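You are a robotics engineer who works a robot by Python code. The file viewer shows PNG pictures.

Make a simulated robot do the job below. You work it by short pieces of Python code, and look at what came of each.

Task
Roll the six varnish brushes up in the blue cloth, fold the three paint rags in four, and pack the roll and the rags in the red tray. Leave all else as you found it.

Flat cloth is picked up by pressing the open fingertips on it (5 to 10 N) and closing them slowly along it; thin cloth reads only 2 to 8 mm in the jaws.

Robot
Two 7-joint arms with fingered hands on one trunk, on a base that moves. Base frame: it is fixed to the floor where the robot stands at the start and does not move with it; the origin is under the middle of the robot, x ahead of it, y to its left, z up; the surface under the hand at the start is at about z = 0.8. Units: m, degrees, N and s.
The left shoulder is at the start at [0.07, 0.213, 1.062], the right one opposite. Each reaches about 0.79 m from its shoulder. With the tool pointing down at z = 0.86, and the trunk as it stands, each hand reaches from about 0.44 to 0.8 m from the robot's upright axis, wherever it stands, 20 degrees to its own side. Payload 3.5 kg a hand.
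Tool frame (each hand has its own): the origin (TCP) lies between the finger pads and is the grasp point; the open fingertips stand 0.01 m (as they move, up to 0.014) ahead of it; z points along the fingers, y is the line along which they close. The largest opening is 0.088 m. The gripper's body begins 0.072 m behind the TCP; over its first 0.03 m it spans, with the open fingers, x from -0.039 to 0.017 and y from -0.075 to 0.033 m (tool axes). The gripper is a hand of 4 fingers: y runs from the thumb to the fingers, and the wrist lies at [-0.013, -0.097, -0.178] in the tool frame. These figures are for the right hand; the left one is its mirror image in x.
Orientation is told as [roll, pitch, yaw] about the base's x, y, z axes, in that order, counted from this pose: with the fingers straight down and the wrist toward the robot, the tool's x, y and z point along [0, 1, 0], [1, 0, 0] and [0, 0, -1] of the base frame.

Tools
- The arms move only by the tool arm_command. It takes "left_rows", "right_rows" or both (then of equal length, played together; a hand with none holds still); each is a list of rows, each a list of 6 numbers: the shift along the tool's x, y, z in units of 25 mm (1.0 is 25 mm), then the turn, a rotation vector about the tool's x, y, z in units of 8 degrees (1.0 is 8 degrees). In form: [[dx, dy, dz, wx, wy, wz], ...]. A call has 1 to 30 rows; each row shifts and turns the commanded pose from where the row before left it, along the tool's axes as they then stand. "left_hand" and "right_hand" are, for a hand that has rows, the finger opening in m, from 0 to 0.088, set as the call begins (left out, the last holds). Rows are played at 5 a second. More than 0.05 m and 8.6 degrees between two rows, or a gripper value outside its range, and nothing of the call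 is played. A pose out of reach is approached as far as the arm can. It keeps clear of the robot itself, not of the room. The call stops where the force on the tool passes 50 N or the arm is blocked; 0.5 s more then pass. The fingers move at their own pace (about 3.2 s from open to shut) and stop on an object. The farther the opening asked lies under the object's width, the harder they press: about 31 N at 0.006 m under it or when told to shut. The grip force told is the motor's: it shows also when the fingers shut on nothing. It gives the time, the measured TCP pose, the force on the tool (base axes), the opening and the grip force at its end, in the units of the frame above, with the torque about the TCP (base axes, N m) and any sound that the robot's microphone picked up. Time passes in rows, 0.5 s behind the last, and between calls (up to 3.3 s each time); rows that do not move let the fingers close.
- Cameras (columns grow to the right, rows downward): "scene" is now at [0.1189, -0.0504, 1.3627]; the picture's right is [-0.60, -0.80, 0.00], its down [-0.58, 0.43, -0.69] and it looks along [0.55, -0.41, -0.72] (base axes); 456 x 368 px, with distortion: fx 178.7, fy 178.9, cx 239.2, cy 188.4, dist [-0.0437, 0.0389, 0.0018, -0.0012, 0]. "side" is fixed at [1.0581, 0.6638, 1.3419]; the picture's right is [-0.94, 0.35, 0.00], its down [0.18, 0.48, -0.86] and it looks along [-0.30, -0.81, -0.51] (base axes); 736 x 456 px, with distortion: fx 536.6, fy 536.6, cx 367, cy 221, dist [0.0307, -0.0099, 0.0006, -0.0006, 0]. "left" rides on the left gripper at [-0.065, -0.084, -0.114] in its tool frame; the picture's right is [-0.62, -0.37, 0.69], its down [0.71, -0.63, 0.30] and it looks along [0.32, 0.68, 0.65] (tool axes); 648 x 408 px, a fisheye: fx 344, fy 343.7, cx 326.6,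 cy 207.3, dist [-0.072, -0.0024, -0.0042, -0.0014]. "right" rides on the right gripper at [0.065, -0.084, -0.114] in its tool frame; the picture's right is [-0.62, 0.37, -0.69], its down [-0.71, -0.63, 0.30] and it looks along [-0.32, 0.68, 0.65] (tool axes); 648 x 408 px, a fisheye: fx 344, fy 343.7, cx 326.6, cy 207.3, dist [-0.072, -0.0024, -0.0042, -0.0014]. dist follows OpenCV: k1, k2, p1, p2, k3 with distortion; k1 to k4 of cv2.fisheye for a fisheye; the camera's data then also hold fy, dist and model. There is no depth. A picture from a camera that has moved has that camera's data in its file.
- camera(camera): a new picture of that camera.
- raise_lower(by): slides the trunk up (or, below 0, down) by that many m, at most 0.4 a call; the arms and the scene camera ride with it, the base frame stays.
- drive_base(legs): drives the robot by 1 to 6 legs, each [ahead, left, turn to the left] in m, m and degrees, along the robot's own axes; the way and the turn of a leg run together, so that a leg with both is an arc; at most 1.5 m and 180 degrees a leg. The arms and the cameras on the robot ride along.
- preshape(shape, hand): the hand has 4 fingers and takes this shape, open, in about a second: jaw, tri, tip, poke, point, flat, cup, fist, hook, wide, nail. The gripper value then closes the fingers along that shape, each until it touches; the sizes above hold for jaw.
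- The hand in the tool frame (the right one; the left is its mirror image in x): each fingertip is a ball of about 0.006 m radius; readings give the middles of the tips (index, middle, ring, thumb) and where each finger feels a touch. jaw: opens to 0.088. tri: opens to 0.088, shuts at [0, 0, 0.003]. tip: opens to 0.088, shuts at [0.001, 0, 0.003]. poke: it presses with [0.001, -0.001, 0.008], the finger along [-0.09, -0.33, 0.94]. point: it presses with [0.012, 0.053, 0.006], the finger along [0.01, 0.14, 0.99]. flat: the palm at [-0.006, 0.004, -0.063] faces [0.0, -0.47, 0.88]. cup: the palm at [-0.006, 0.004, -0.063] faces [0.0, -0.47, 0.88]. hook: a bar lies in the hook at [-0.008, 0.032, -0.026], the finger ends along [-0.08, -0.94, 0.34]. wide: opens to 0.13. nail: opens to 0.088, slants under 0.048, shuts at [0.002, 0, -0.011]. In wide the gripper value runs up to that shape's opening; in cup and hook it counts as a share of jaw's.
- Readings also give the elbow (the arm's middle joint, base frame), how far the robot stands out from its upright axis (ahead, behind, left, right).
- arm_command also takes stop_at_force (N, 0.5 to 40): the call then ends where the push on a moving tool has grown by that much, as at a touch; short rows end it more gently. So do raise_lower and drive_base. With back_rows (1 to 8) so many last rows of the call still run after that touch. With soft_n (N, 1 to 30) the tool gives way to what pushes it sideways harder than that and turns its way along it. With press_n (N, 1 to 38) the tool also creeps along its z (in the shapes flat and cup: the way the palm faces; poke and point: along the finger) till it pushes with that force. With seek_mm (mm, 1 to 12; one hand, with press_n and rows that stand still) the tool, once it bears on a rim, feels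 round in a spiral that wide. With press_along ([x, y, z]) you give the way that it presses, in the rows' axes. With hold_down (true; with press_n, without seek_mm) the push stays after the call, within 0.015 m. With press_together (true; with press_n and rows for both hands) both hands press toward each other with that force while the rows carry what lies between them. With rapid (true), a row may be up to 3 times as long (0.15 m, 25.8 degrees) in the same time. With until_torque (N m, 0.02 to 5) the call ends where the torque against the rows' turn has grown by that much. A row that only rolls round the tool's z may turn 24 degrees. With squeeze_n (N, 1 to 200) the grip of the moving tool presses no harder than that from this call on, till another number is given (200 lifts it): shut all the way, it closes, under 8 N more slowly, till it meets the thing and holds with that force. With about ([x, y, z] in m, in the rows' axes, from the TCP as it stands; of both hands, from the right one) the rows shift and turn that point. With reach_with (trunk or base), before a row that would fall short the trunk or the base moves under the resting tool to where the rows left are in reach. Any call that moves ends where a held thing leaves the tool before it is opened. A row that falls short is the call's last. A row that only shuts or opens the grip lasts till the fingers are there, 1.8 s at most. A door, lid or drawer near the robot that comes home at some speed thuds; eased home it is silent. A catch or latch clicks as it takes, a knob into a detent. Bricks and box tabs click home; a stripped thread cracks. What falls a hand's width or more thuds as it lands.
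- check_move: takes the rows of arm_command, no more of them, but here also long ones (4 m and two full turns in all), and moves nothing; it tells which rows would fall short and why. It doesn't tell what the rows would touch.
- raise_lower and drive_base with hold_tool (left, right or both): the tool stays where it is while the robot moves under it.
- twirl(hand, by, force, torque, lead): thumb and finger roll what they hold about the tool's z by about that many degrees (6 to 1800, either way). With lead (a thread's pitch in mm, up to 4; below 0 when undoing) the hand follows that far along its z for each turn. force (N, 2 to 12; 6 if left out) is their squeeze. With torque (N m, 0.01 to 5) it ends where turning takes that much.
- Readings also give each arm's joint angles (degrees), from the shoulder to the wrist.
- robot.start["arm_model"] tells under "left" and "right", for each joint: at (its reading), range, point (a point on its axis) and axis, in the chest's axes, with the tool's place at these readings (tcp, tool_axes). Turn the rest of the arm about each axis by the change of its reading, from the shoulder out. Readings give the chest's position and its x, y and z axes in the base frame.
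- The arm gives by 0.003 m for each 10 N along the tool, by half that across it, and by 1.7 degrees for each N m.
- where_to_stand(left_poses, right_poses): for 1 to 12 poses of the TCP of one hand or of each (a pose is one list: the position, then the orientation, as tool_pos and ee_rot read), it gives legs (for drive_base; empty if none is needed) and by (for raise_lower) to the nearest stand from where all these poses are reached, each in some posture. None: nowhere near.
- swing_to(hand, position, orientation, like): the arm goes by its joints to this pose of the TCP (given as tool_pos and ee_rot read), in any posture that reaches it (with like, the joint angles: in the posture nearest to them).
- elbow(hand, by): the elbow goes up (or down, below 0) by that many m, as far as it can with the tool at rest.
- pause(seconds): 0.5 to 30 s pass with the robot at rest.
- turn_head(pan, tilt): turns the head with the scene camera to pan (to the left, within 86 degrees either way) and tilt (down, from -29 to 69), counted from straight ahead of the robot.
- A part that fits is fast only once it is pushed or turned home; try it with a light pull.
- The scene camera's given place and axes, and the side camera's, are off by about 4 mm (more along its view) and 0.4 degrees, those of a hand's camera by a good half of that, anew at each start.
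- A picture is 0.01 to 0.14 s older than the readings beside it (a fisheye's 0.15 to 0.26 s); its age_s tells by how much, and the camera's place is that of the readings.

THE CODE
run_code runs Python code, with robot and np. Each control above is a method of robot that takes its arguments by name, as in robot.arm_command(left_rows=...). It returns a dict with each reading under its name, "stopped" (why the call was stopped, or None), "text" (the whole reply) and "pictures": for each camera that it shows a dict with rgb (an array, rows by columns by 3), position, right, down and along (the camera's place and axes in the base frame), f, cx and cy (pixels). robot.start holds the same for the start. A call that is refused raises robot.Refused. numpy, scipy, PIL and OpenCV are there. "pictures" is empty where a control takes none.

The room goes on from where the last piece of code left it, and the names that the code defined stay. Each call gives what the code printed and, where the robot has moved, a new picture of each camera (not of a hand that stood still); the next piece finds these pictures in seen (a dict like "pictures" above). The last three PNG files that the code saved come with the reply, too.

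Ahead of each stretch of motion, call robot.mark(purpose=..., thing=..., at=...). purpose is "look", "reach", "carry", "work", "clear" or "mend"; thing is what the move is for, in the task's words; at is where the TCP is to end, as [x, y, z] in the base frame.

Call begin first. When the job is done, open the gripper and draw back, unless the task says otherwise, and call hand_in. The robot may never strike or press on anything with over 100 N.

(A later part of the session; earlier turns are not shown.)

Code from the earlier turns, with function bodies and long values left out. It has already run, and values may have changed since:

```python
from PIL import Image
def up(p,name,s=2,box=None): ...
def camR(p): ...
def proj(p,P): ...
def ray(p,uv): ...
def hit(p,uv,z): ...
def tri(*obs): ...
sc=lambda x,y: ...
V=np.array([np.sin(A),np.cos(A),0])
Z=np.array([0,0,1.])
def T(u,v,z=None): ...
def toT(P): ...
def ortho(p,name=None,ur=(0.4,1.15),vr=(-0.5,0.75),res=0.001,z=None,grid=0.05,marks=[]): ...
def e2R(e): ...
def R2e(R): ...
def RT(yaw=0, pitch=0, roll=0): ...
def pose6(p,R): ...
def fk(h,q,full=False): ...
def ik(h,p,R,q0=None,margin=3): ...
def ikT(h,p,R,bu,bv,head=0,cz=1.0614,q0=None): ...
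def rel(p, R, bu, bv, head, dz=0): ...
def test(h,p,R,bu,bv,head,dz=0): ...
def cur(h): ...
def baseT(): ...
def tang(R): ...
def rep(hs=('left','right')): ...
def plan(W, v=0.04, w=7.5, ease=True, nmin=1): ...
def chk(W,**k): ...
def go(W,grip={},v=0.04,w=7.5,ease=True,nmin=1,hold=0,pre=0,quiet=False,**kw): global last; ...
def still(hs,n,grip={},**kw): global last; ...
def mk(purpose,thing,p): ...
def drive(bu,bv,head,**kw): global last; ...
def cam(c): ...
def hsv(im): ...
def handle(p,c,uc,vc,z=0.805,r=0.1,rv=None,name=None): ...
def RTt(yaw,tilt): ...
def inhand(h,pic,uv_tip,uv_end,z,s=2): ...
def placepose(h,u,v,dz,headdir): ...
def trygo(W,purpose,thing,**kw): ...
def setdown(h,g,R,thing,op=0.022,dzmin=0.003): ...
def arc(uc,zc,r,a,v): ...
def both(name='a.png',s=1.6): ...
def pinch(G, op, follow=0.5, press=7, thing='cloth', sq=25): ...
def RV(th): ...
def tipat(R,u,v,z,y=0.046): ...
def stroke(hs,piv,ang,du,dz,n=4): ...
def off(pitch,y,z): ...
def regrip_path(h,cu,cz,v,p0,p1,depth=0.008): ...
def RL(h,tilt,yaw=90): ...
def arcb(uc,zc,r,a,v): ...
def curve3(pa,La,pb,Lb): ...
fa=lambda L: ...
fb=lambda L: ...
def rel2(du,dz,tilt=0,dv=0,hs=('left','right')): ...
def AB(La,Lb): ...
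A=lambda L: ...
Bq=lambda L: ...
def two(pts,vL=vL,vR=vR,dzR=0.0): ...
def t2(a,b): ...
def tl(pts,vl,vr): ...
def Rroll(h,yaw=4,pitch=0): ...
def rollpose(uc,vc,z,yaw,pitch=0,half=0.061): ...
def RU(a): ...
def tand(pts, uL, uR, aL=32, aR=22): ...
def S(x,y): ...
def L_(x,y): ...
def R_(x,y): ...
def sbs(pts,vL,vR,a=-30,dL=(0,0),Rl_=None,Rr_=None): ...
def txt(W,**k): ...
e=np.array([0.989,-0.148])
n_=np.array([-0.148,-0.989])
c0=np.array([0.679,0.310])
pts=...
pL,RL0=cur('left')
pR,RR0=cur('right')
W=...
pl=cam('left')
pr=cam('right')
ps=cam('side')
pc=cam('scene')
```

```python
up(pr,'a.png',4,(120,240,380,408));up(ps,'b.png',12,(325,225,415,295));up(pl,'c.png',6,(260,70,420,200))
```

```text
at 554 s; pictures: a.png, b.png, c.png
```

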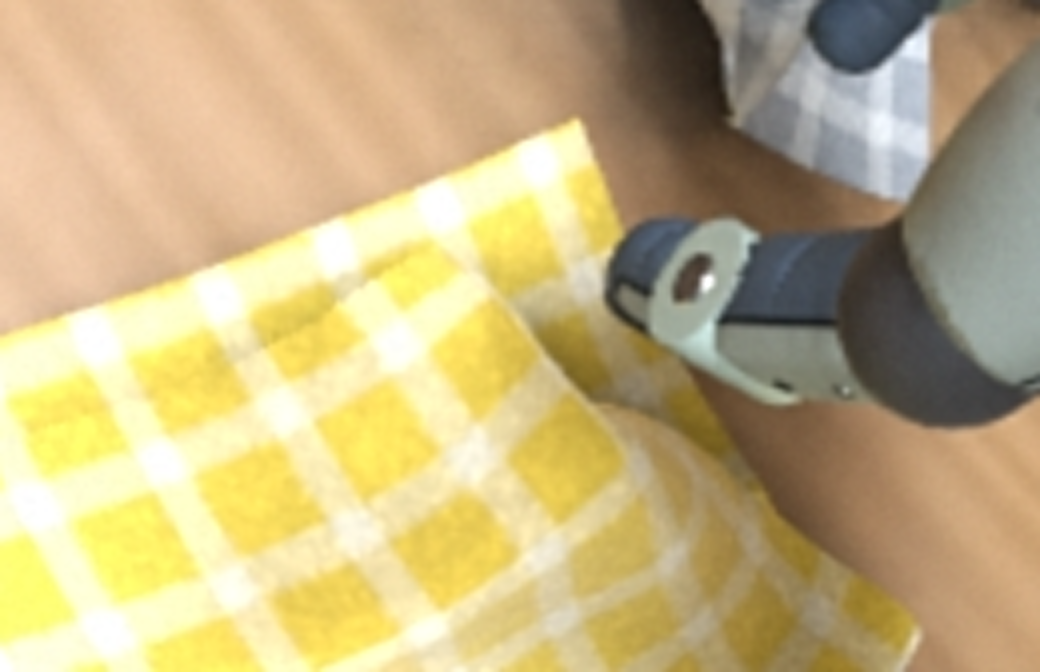

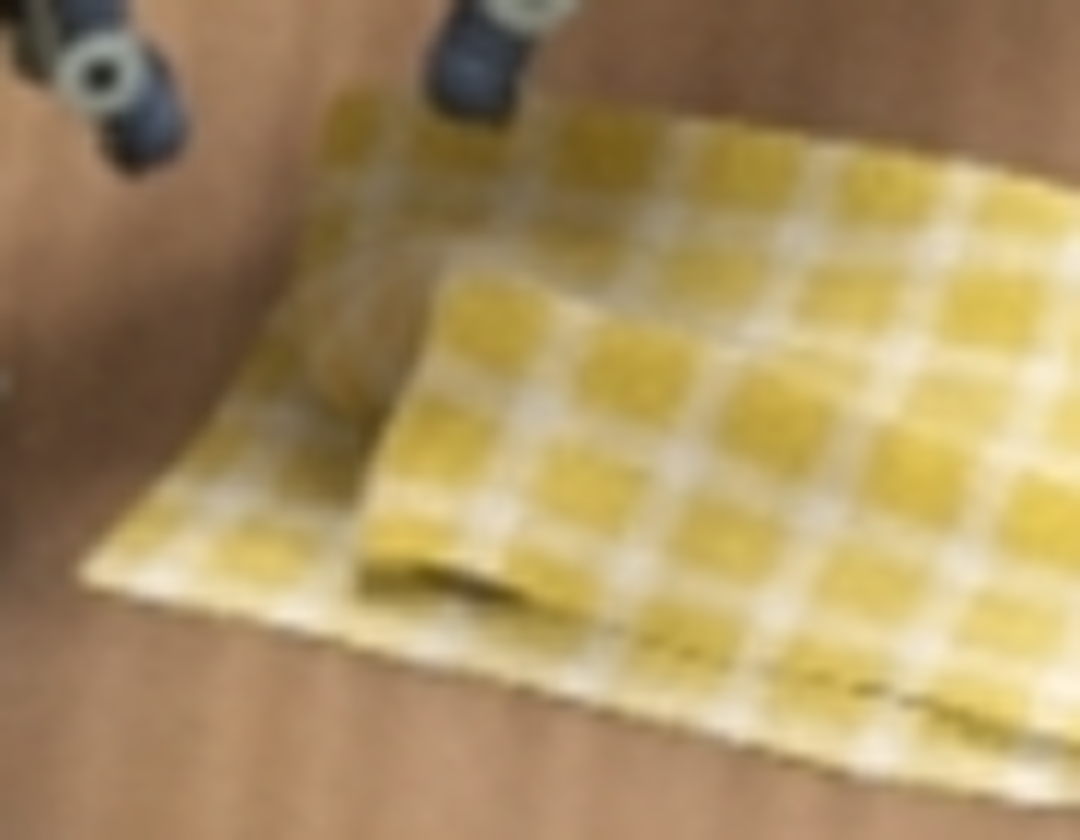

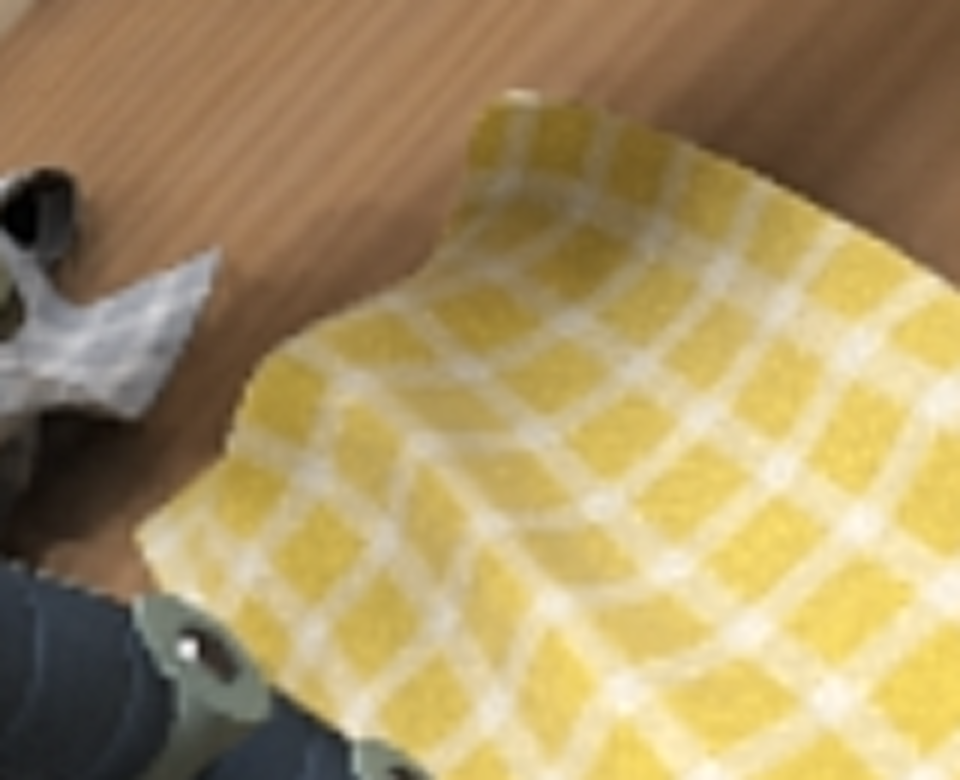

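```python
Rp=RT(-14,1.0);p=T(0.750,0.254,0.8135)
ok=trygo({'right':[(T(0.756,0.254,0.845),Rp),(p+Z*0.003,Rp)]},'mend','yellow paint rag',v=0.016)
if ok:
    pinch({'right':(p,Rp)},0.032,follow=-0.35,press=6,sq=14)
    W={'right':[(T(0.733,0.256,0.835),RT(-14,5)),(T(0.722,0.252,0.858),RT(-14,22))]}
    ok=trygo(W,'mend','yellow paint rag',v=0.01)
pl=cam('left');pr=cam('right');both('a.png');ps=cam('side');up(ps,'b.png',6,(320,190,480,310))
```

```text
R t 555.9 uvz [0.7511 0.2539 0.8158] ypr [-13.9   1.3  -0. ] F [-0.2, 0.9, 0.2] gap 0.0316 grip 0.0 q [100, -15, 49, 68, 59, 14, 12] {}
R t 557.6 uvz [0.7496 0.2547 0.8108] ypr [-13.9   1.2   0.1] F [-0.3, 0.6, 6.6] gap 0.032 grip 0.1 q [99, -16, 48, 68, 58, 14, 11] {}
R t 559.9 uvz [0.7366 0.2576 0.8114] ypr [-13.8   1.1   0.1] F [-1.9, 0.9, 6.4] gap 0.0 grip 13.8 q [99, -16, 49, 71, 60, 16, 14] {}
right [[0.0079, 0.0023, 0.0031], [-0.0049, 0.0042, 0.0047], [-0.0212, -0.0048, -0.0499], [0.0011, -0.01, 0.0027]]
NOT MOVED: right hand would fall short: row 5 (row 5: the arm would meet the other arm; short by 0.006 m and 4.0 degrees; the last pose is in reach with the trunk moved by -0.05 m; with reach_with the robot looks for a place from which the rows are in reach)
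right fingertips at the last pose, as now bent (base frame): [[0.771, -0.025, 0.853], [0.766, -0.037, 0.853], [0.733, -0.034, 0.899], [0.758, -0.024, 0.848]]
at 560 s; pictures: scene, right, side, a.png, b.png
```

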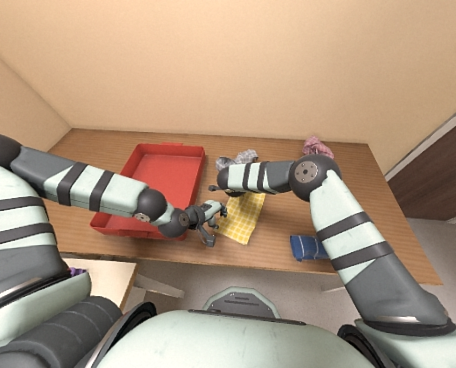

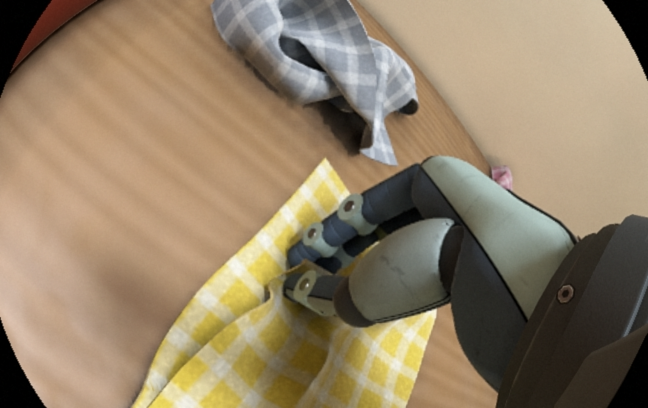

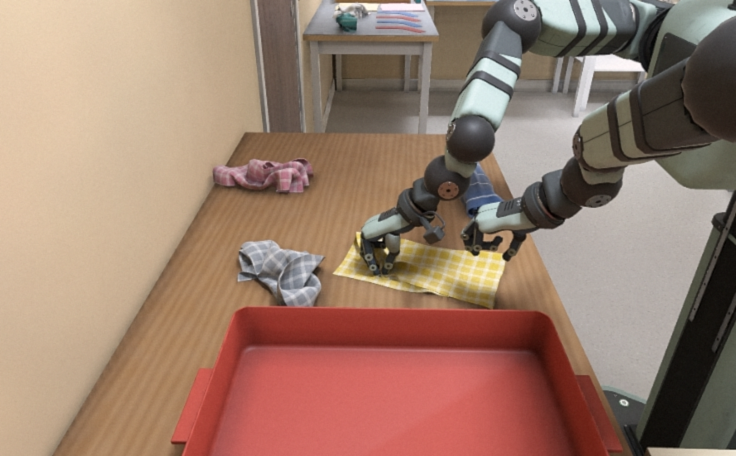

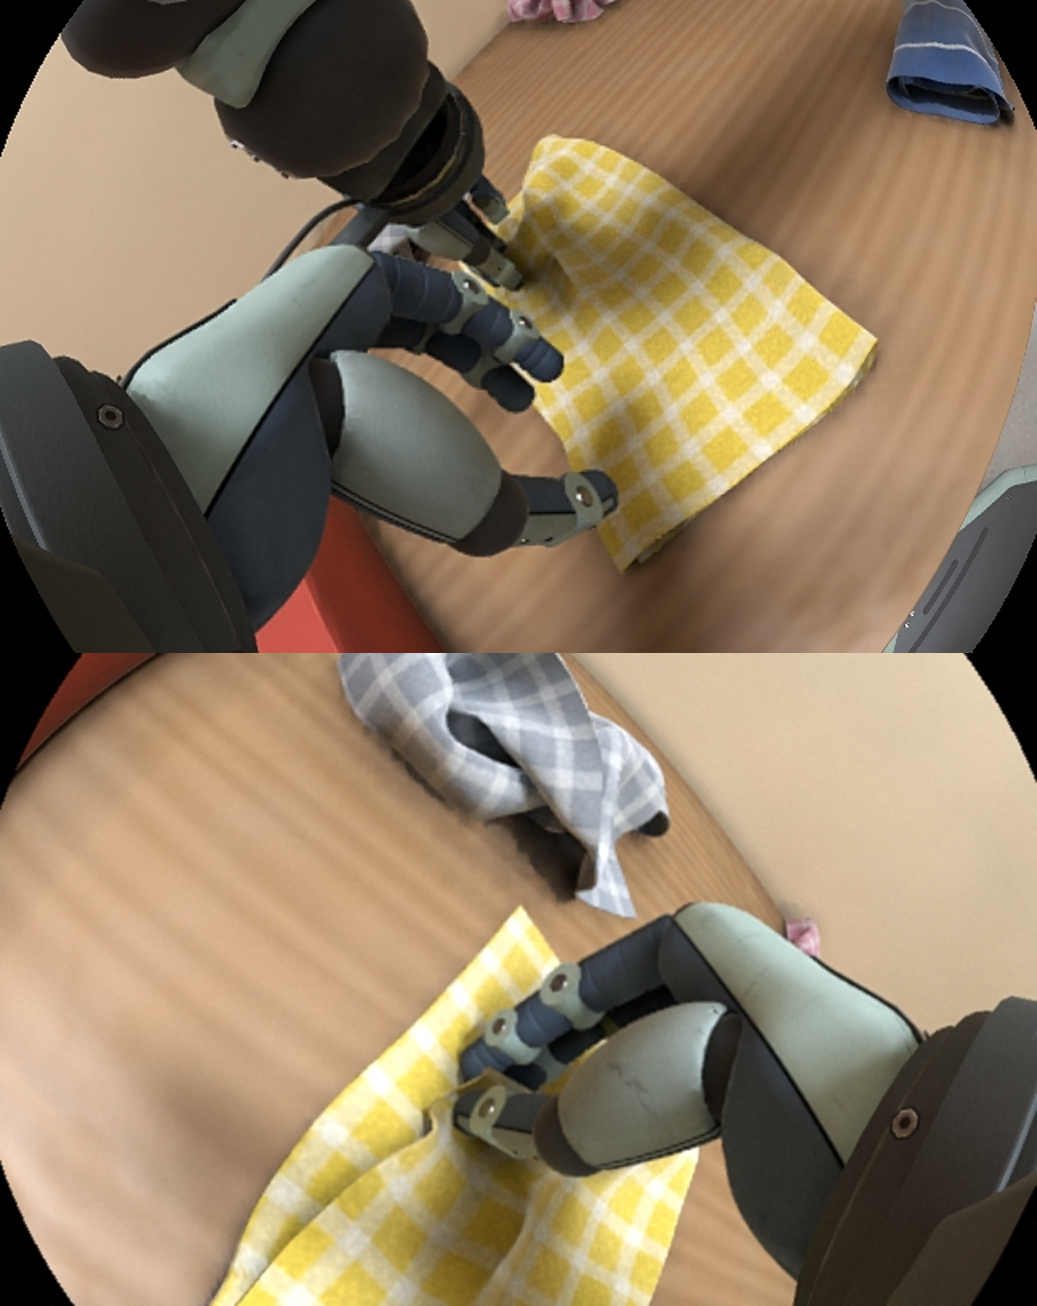

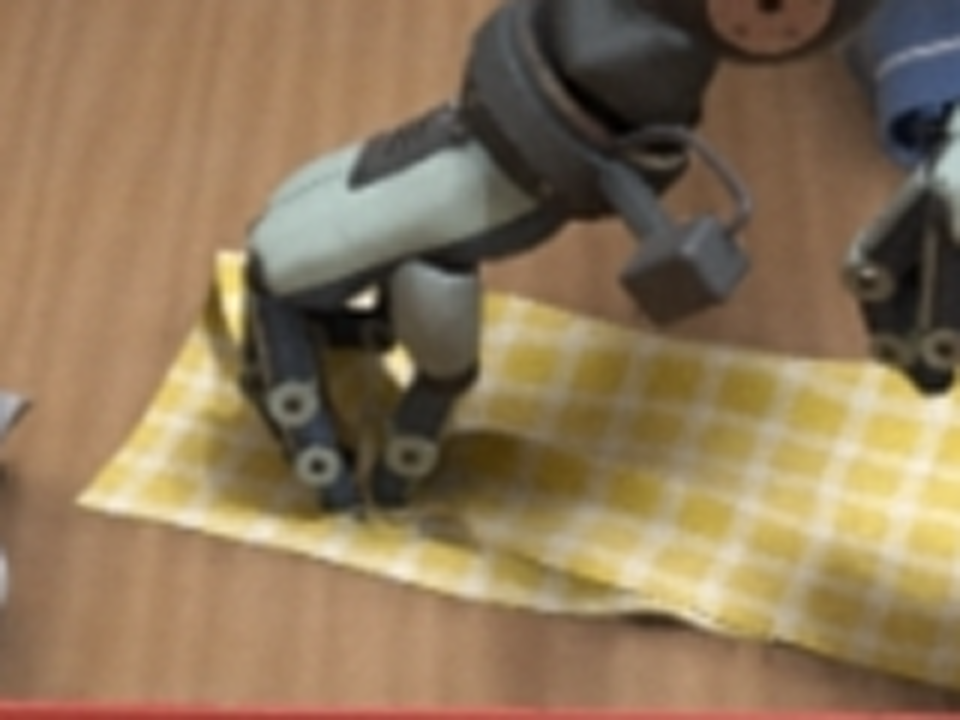

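```python
W={'right':[(T(0.738,0.256,0.835),RT(-12,5)),(T(0.738,0.250,0.858),RT(-8,14))]}
ok=trygo(W,'mend','yellow paint rag',v=0.01)
pl=cam('left');pr=cam('right');both('a.png');ps=cam('side');up(ps,'b.png',6,(320,190,480,310))
```

```text
R t 561.4 uvz [0.7376 0.2499 0.8559] ypr [-8.1 13.6 -0.1] F [-0.2, 0.7, 0.0] gap 0.0 grip 14.3 q [107, -15, 49, 86, 63, 29, 21] {}
at 561 s; pictures: scene, right, side, a.png, b.png
```

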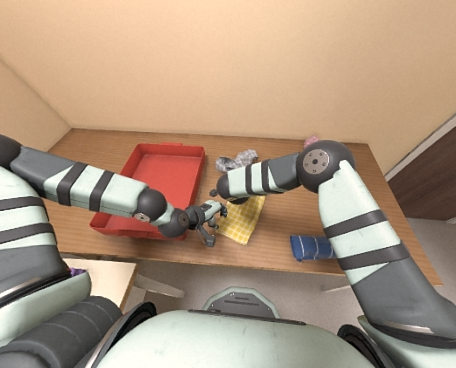

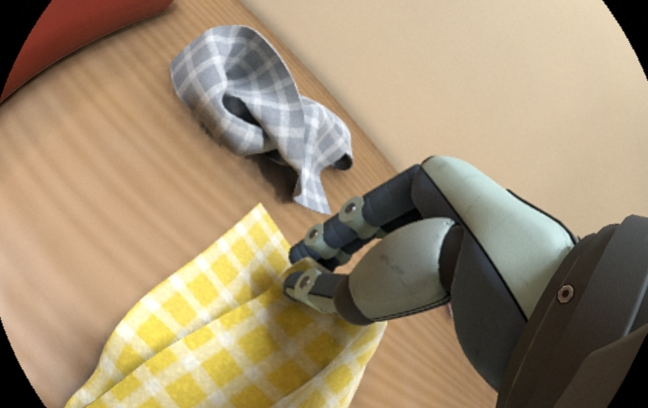

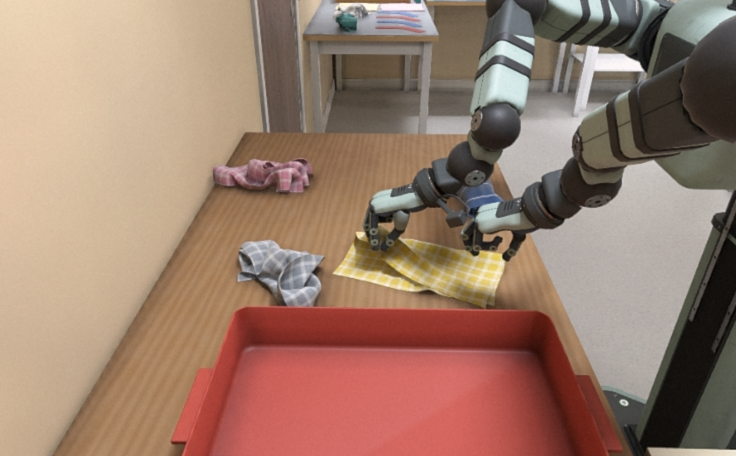

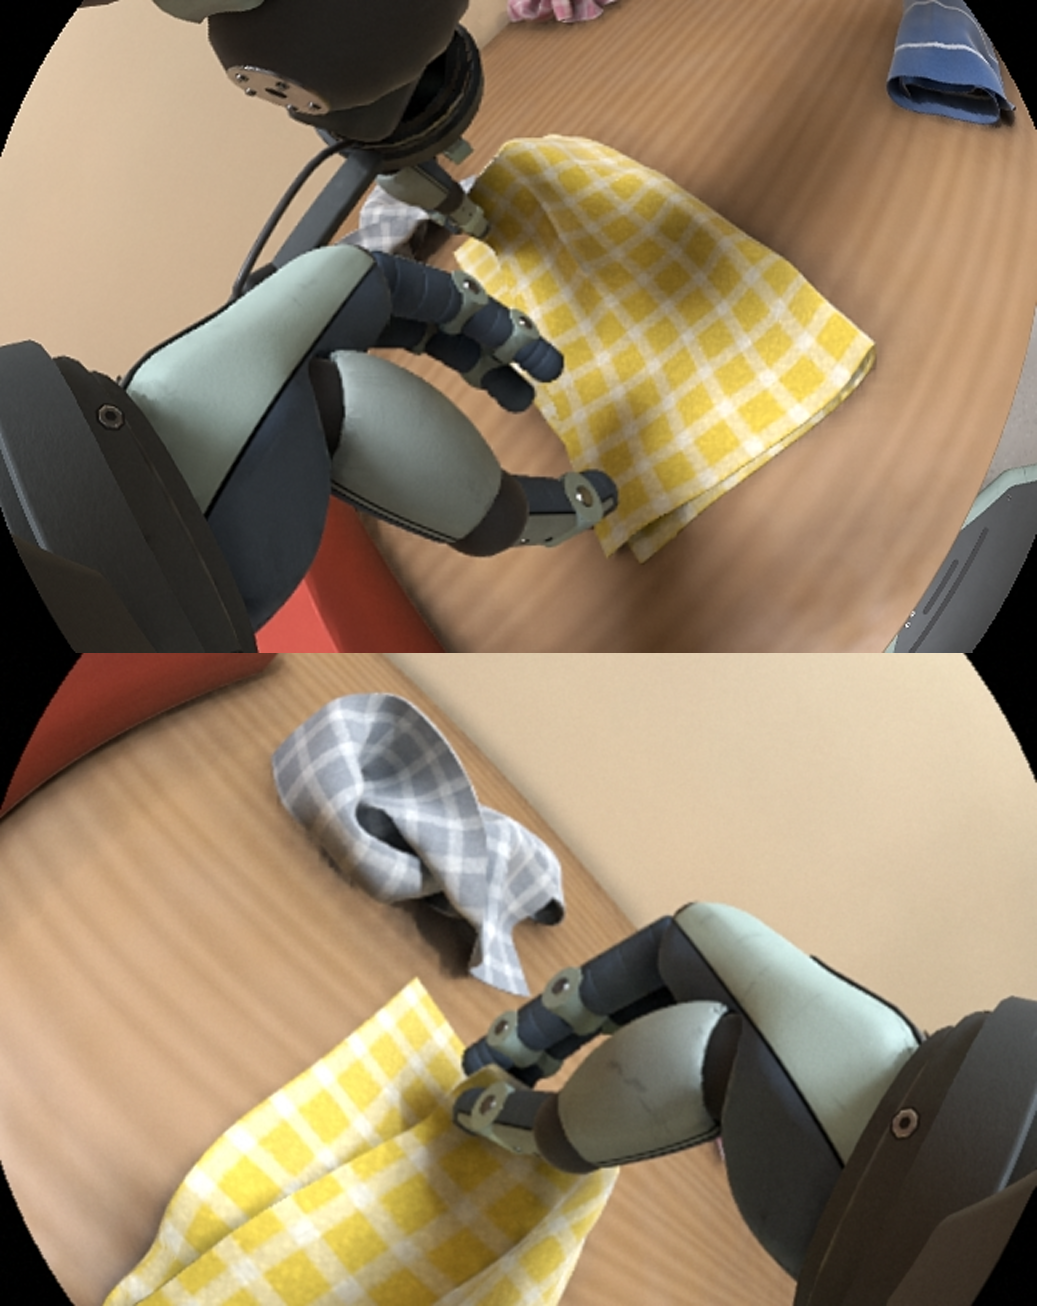

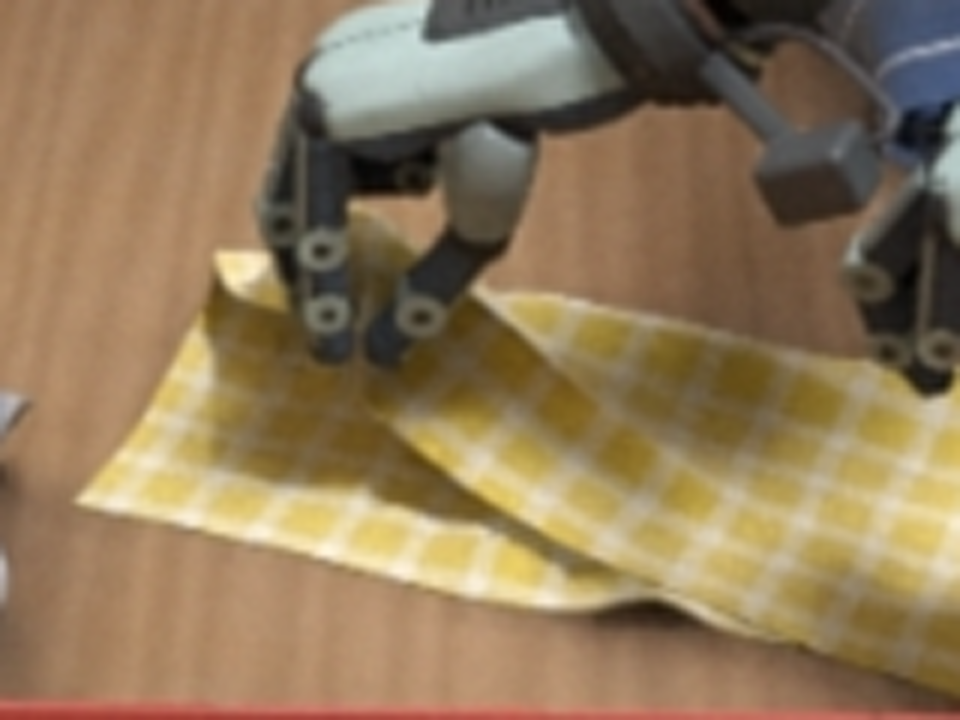

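```python
W={'right':[(T(0.748,0.252,0.856),RT(-4,30))]}
ok=trygo(W,'mend','yellow paint rag',v=0.01)
if ok:
    W={'right':[(T(0.757,0.25,0.862),RT(-4,30)),(T(0.765,0.235,0.89),RT(3,20))]}
    ok=trygo(W,'clear','yellow paint rag',grip={'right':0.034},v=[0.003,0.014])
pl=cam('left');pr=cam('right');both('a.png');ps=cam('side');up(ps,'b.png',5,(320,200,520,320))
Image.fromarray(np.hstack([ortho(p,None,ur=(0.48,0.86),vr=(0.08,0.38),res=0.0006,z=0.803) for p in (ps,pl,pr)])).save('c.png')
```

```text
R t 562.4 uvz [0.7498 0.2514 0.856 ] ypr [-4.4 29.6  0.2] F [2.4, -0.8, 0.8] gap 0.0 grip 14.1 q [99, -16, 48, 86, 71, 51, 27] {}
R t 564.1 uvz [0.7629 0.2354 0.8894] ypr [ 3.2 20.7 -0.3] F [-0.5, 0.7, 0.1] gap 0.0348 grip 0.1 q [110, -4, 49, 94, 51, 41, 5] {}
at 564 s; pictures: scene, right, side, a.png, b.png, c.png
```

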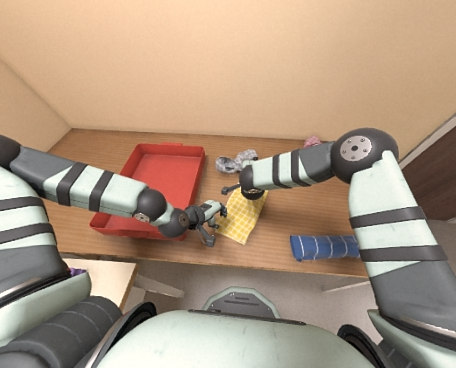

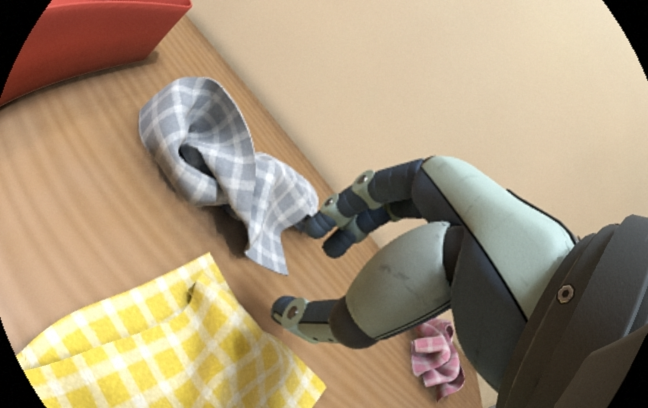

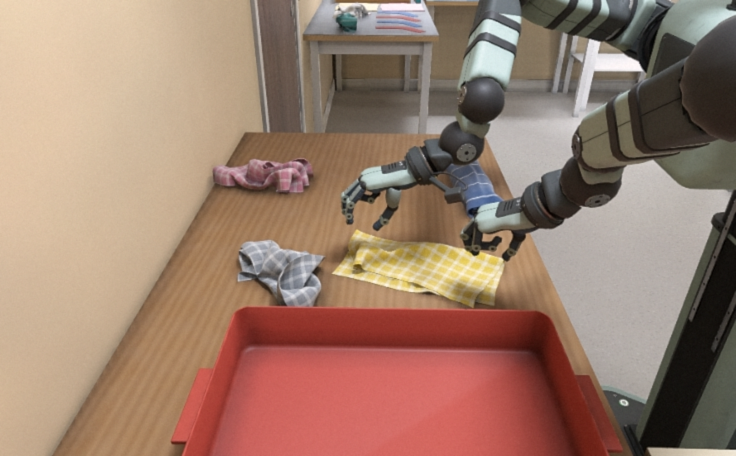

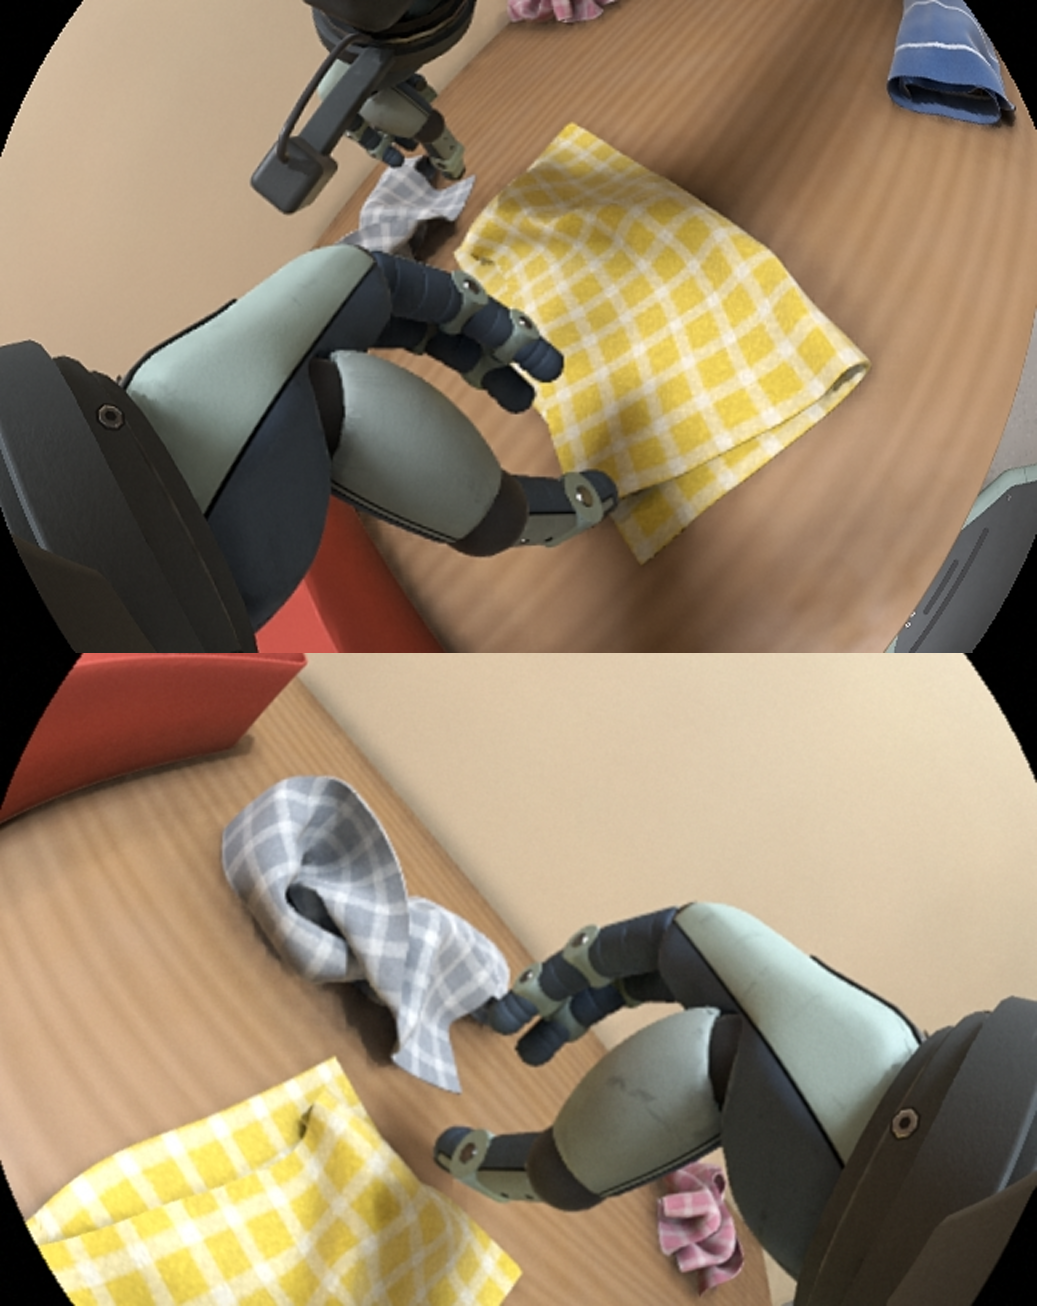

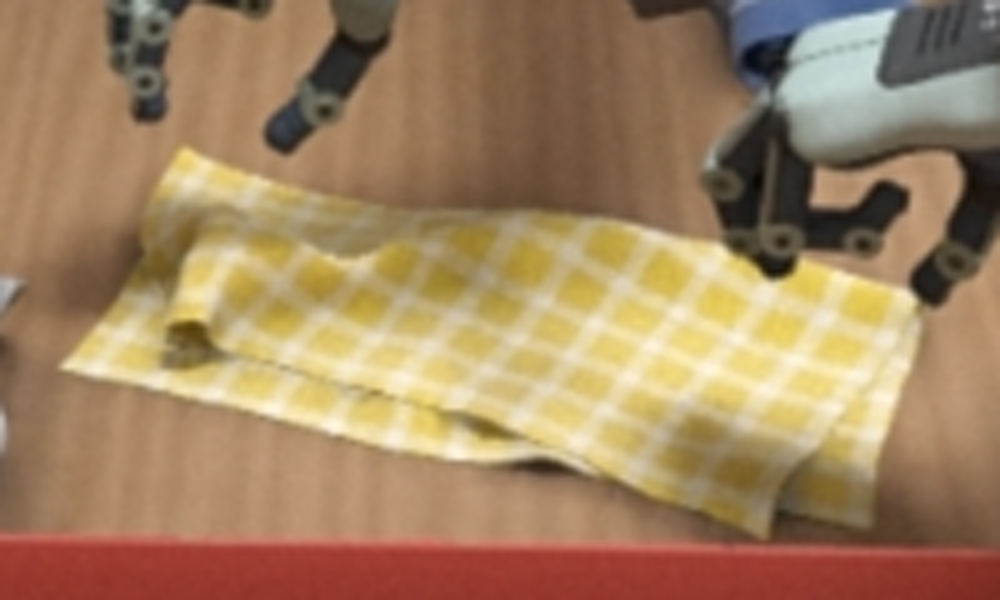

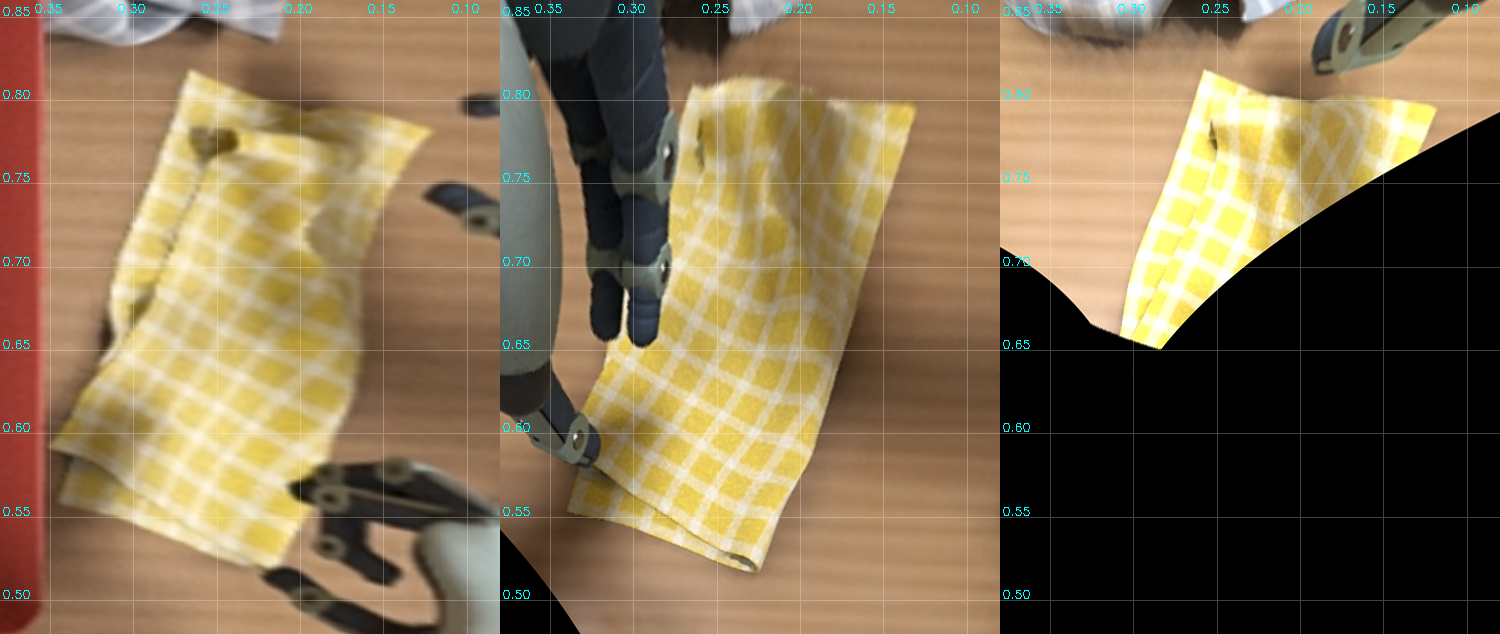

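```python
Ll2=RT(-108);Lr2=RT(72)
W={'left':[(T(0.565,0.28,0.885),RT(-65)),(T(0.560,0.238,0.852),Ll2)],'right':[(T(0.765,0.17,0.89),RT(38,8)),(T(0.758,0.135,0.852),Lr2)]}
ok=trygo(W,'mend','yellow paint rag',v=0.025,grip={'left':0.034,'right':0.034})
pl=cam('left');pr=cam('right');both('a.png');ps=cam('side');pc=cam('scene')
Image.fromarray(np.hstack([ortho(p,None,ur=(0.48,0.86),vr=(0.08,0.38),res=0.0006,z=0.806) for p in (pc,pl,pr)])).save('c.png')
```

```text
L t 567.9 uvz [0.5603 0.238  0.8516] ypr [-107.8   -0.1    0. ] F [-0.8, -0.5, -1.2] gap 0.0332 grip 0.0 q [111, 24, 45, 112, 15, -19, -107] {}
R t 567.9 uvz [0.7586 0.136  0.8513] ypr [72.   0.3  0.2] F [-0.3, 1.2, -0.1] gap 0.0348 grip 0.0 q [110, 13, 22, 76, -13, -28, -72] {}
at 568 s; pictures: scene, right, left, side, a.png, c.png
```

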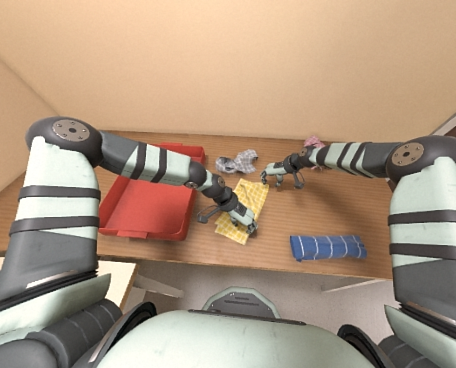

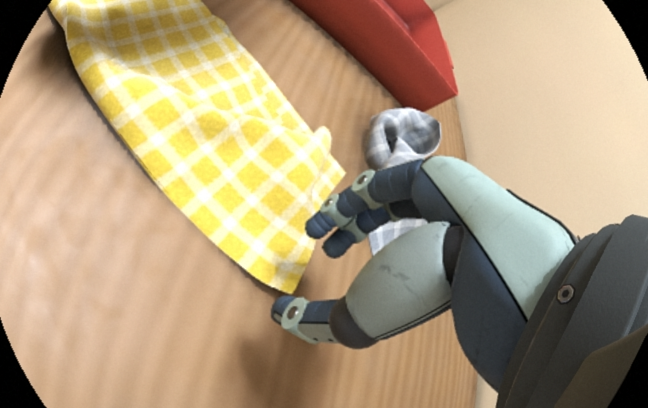

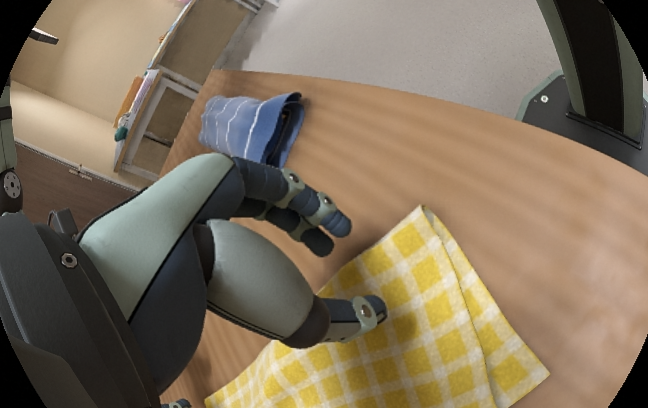

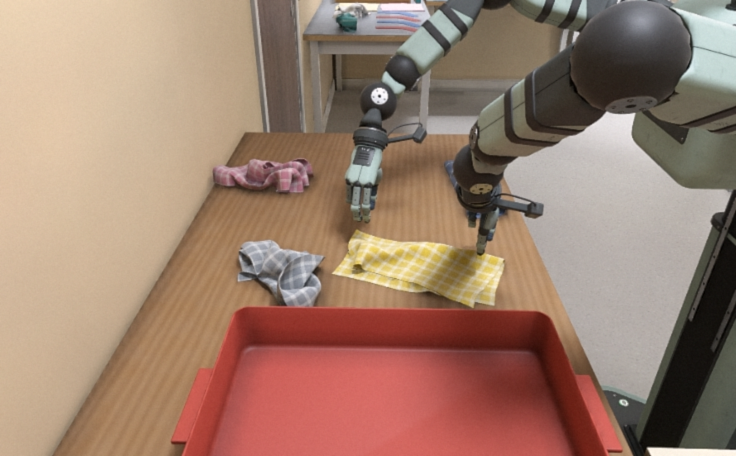

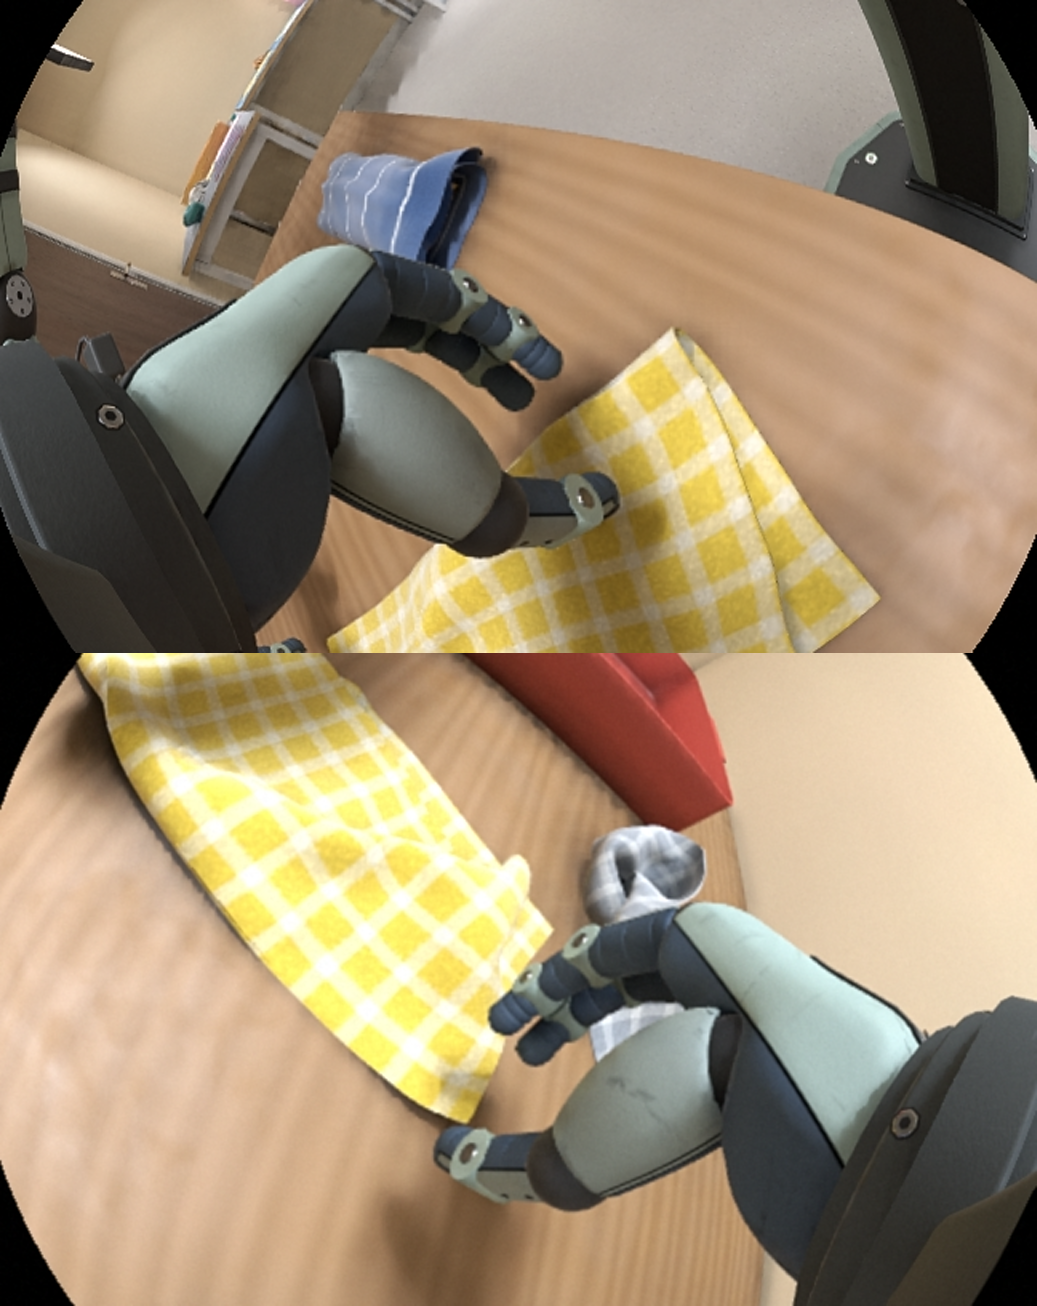

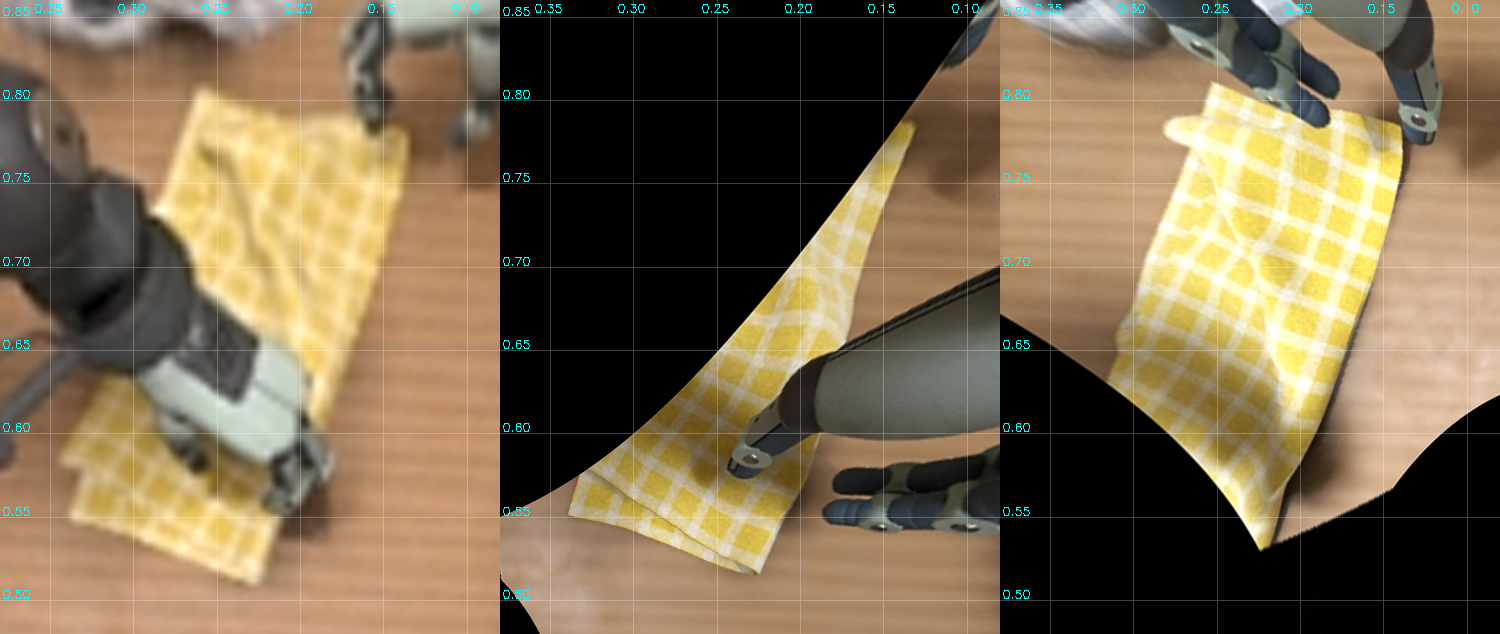

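```python
Ll2=RT(-110);Lr2=RT(72)
pA=T(0.560,0.2285,0.8122);pB=T(0.7565,0.1635,0.8122)
W={'left':[(pA+Z*0.02,Ll2),(pA+Z*0.003,Ll2)],'right':[(pB+Z*0.02-V*0.004,Lr2),(pB+Z*0.003,Lr2)]}
ok=trygo(W,'mend','yellow paint rag',v=0.012,grip={'left':0.025,'right':0.025})
if ok:
    pl=cam('left');pr=cam('right');both('a.png')
```

```text
L t 569.1 uvz [0.5601 0.2284 0.815 ] ypr [-110.1   -0.    -0.2] F [-0.7, -0.7, -0.7] gap 0.0244 grip 0.1 q [106, 19, 44, 107, 12, -18, -110] {}
R t 569.1 uvz [0.757  0.1629 0.8152] ypr [72.  -0.1  0. ] F [-0.1, 1.1, 0.2] gap 0.0246 grip 0.1 q [104, 9, 23, 72, -12, -24, -71] {}
at 569 s; pictures: scene, right, left, side, a.png
```

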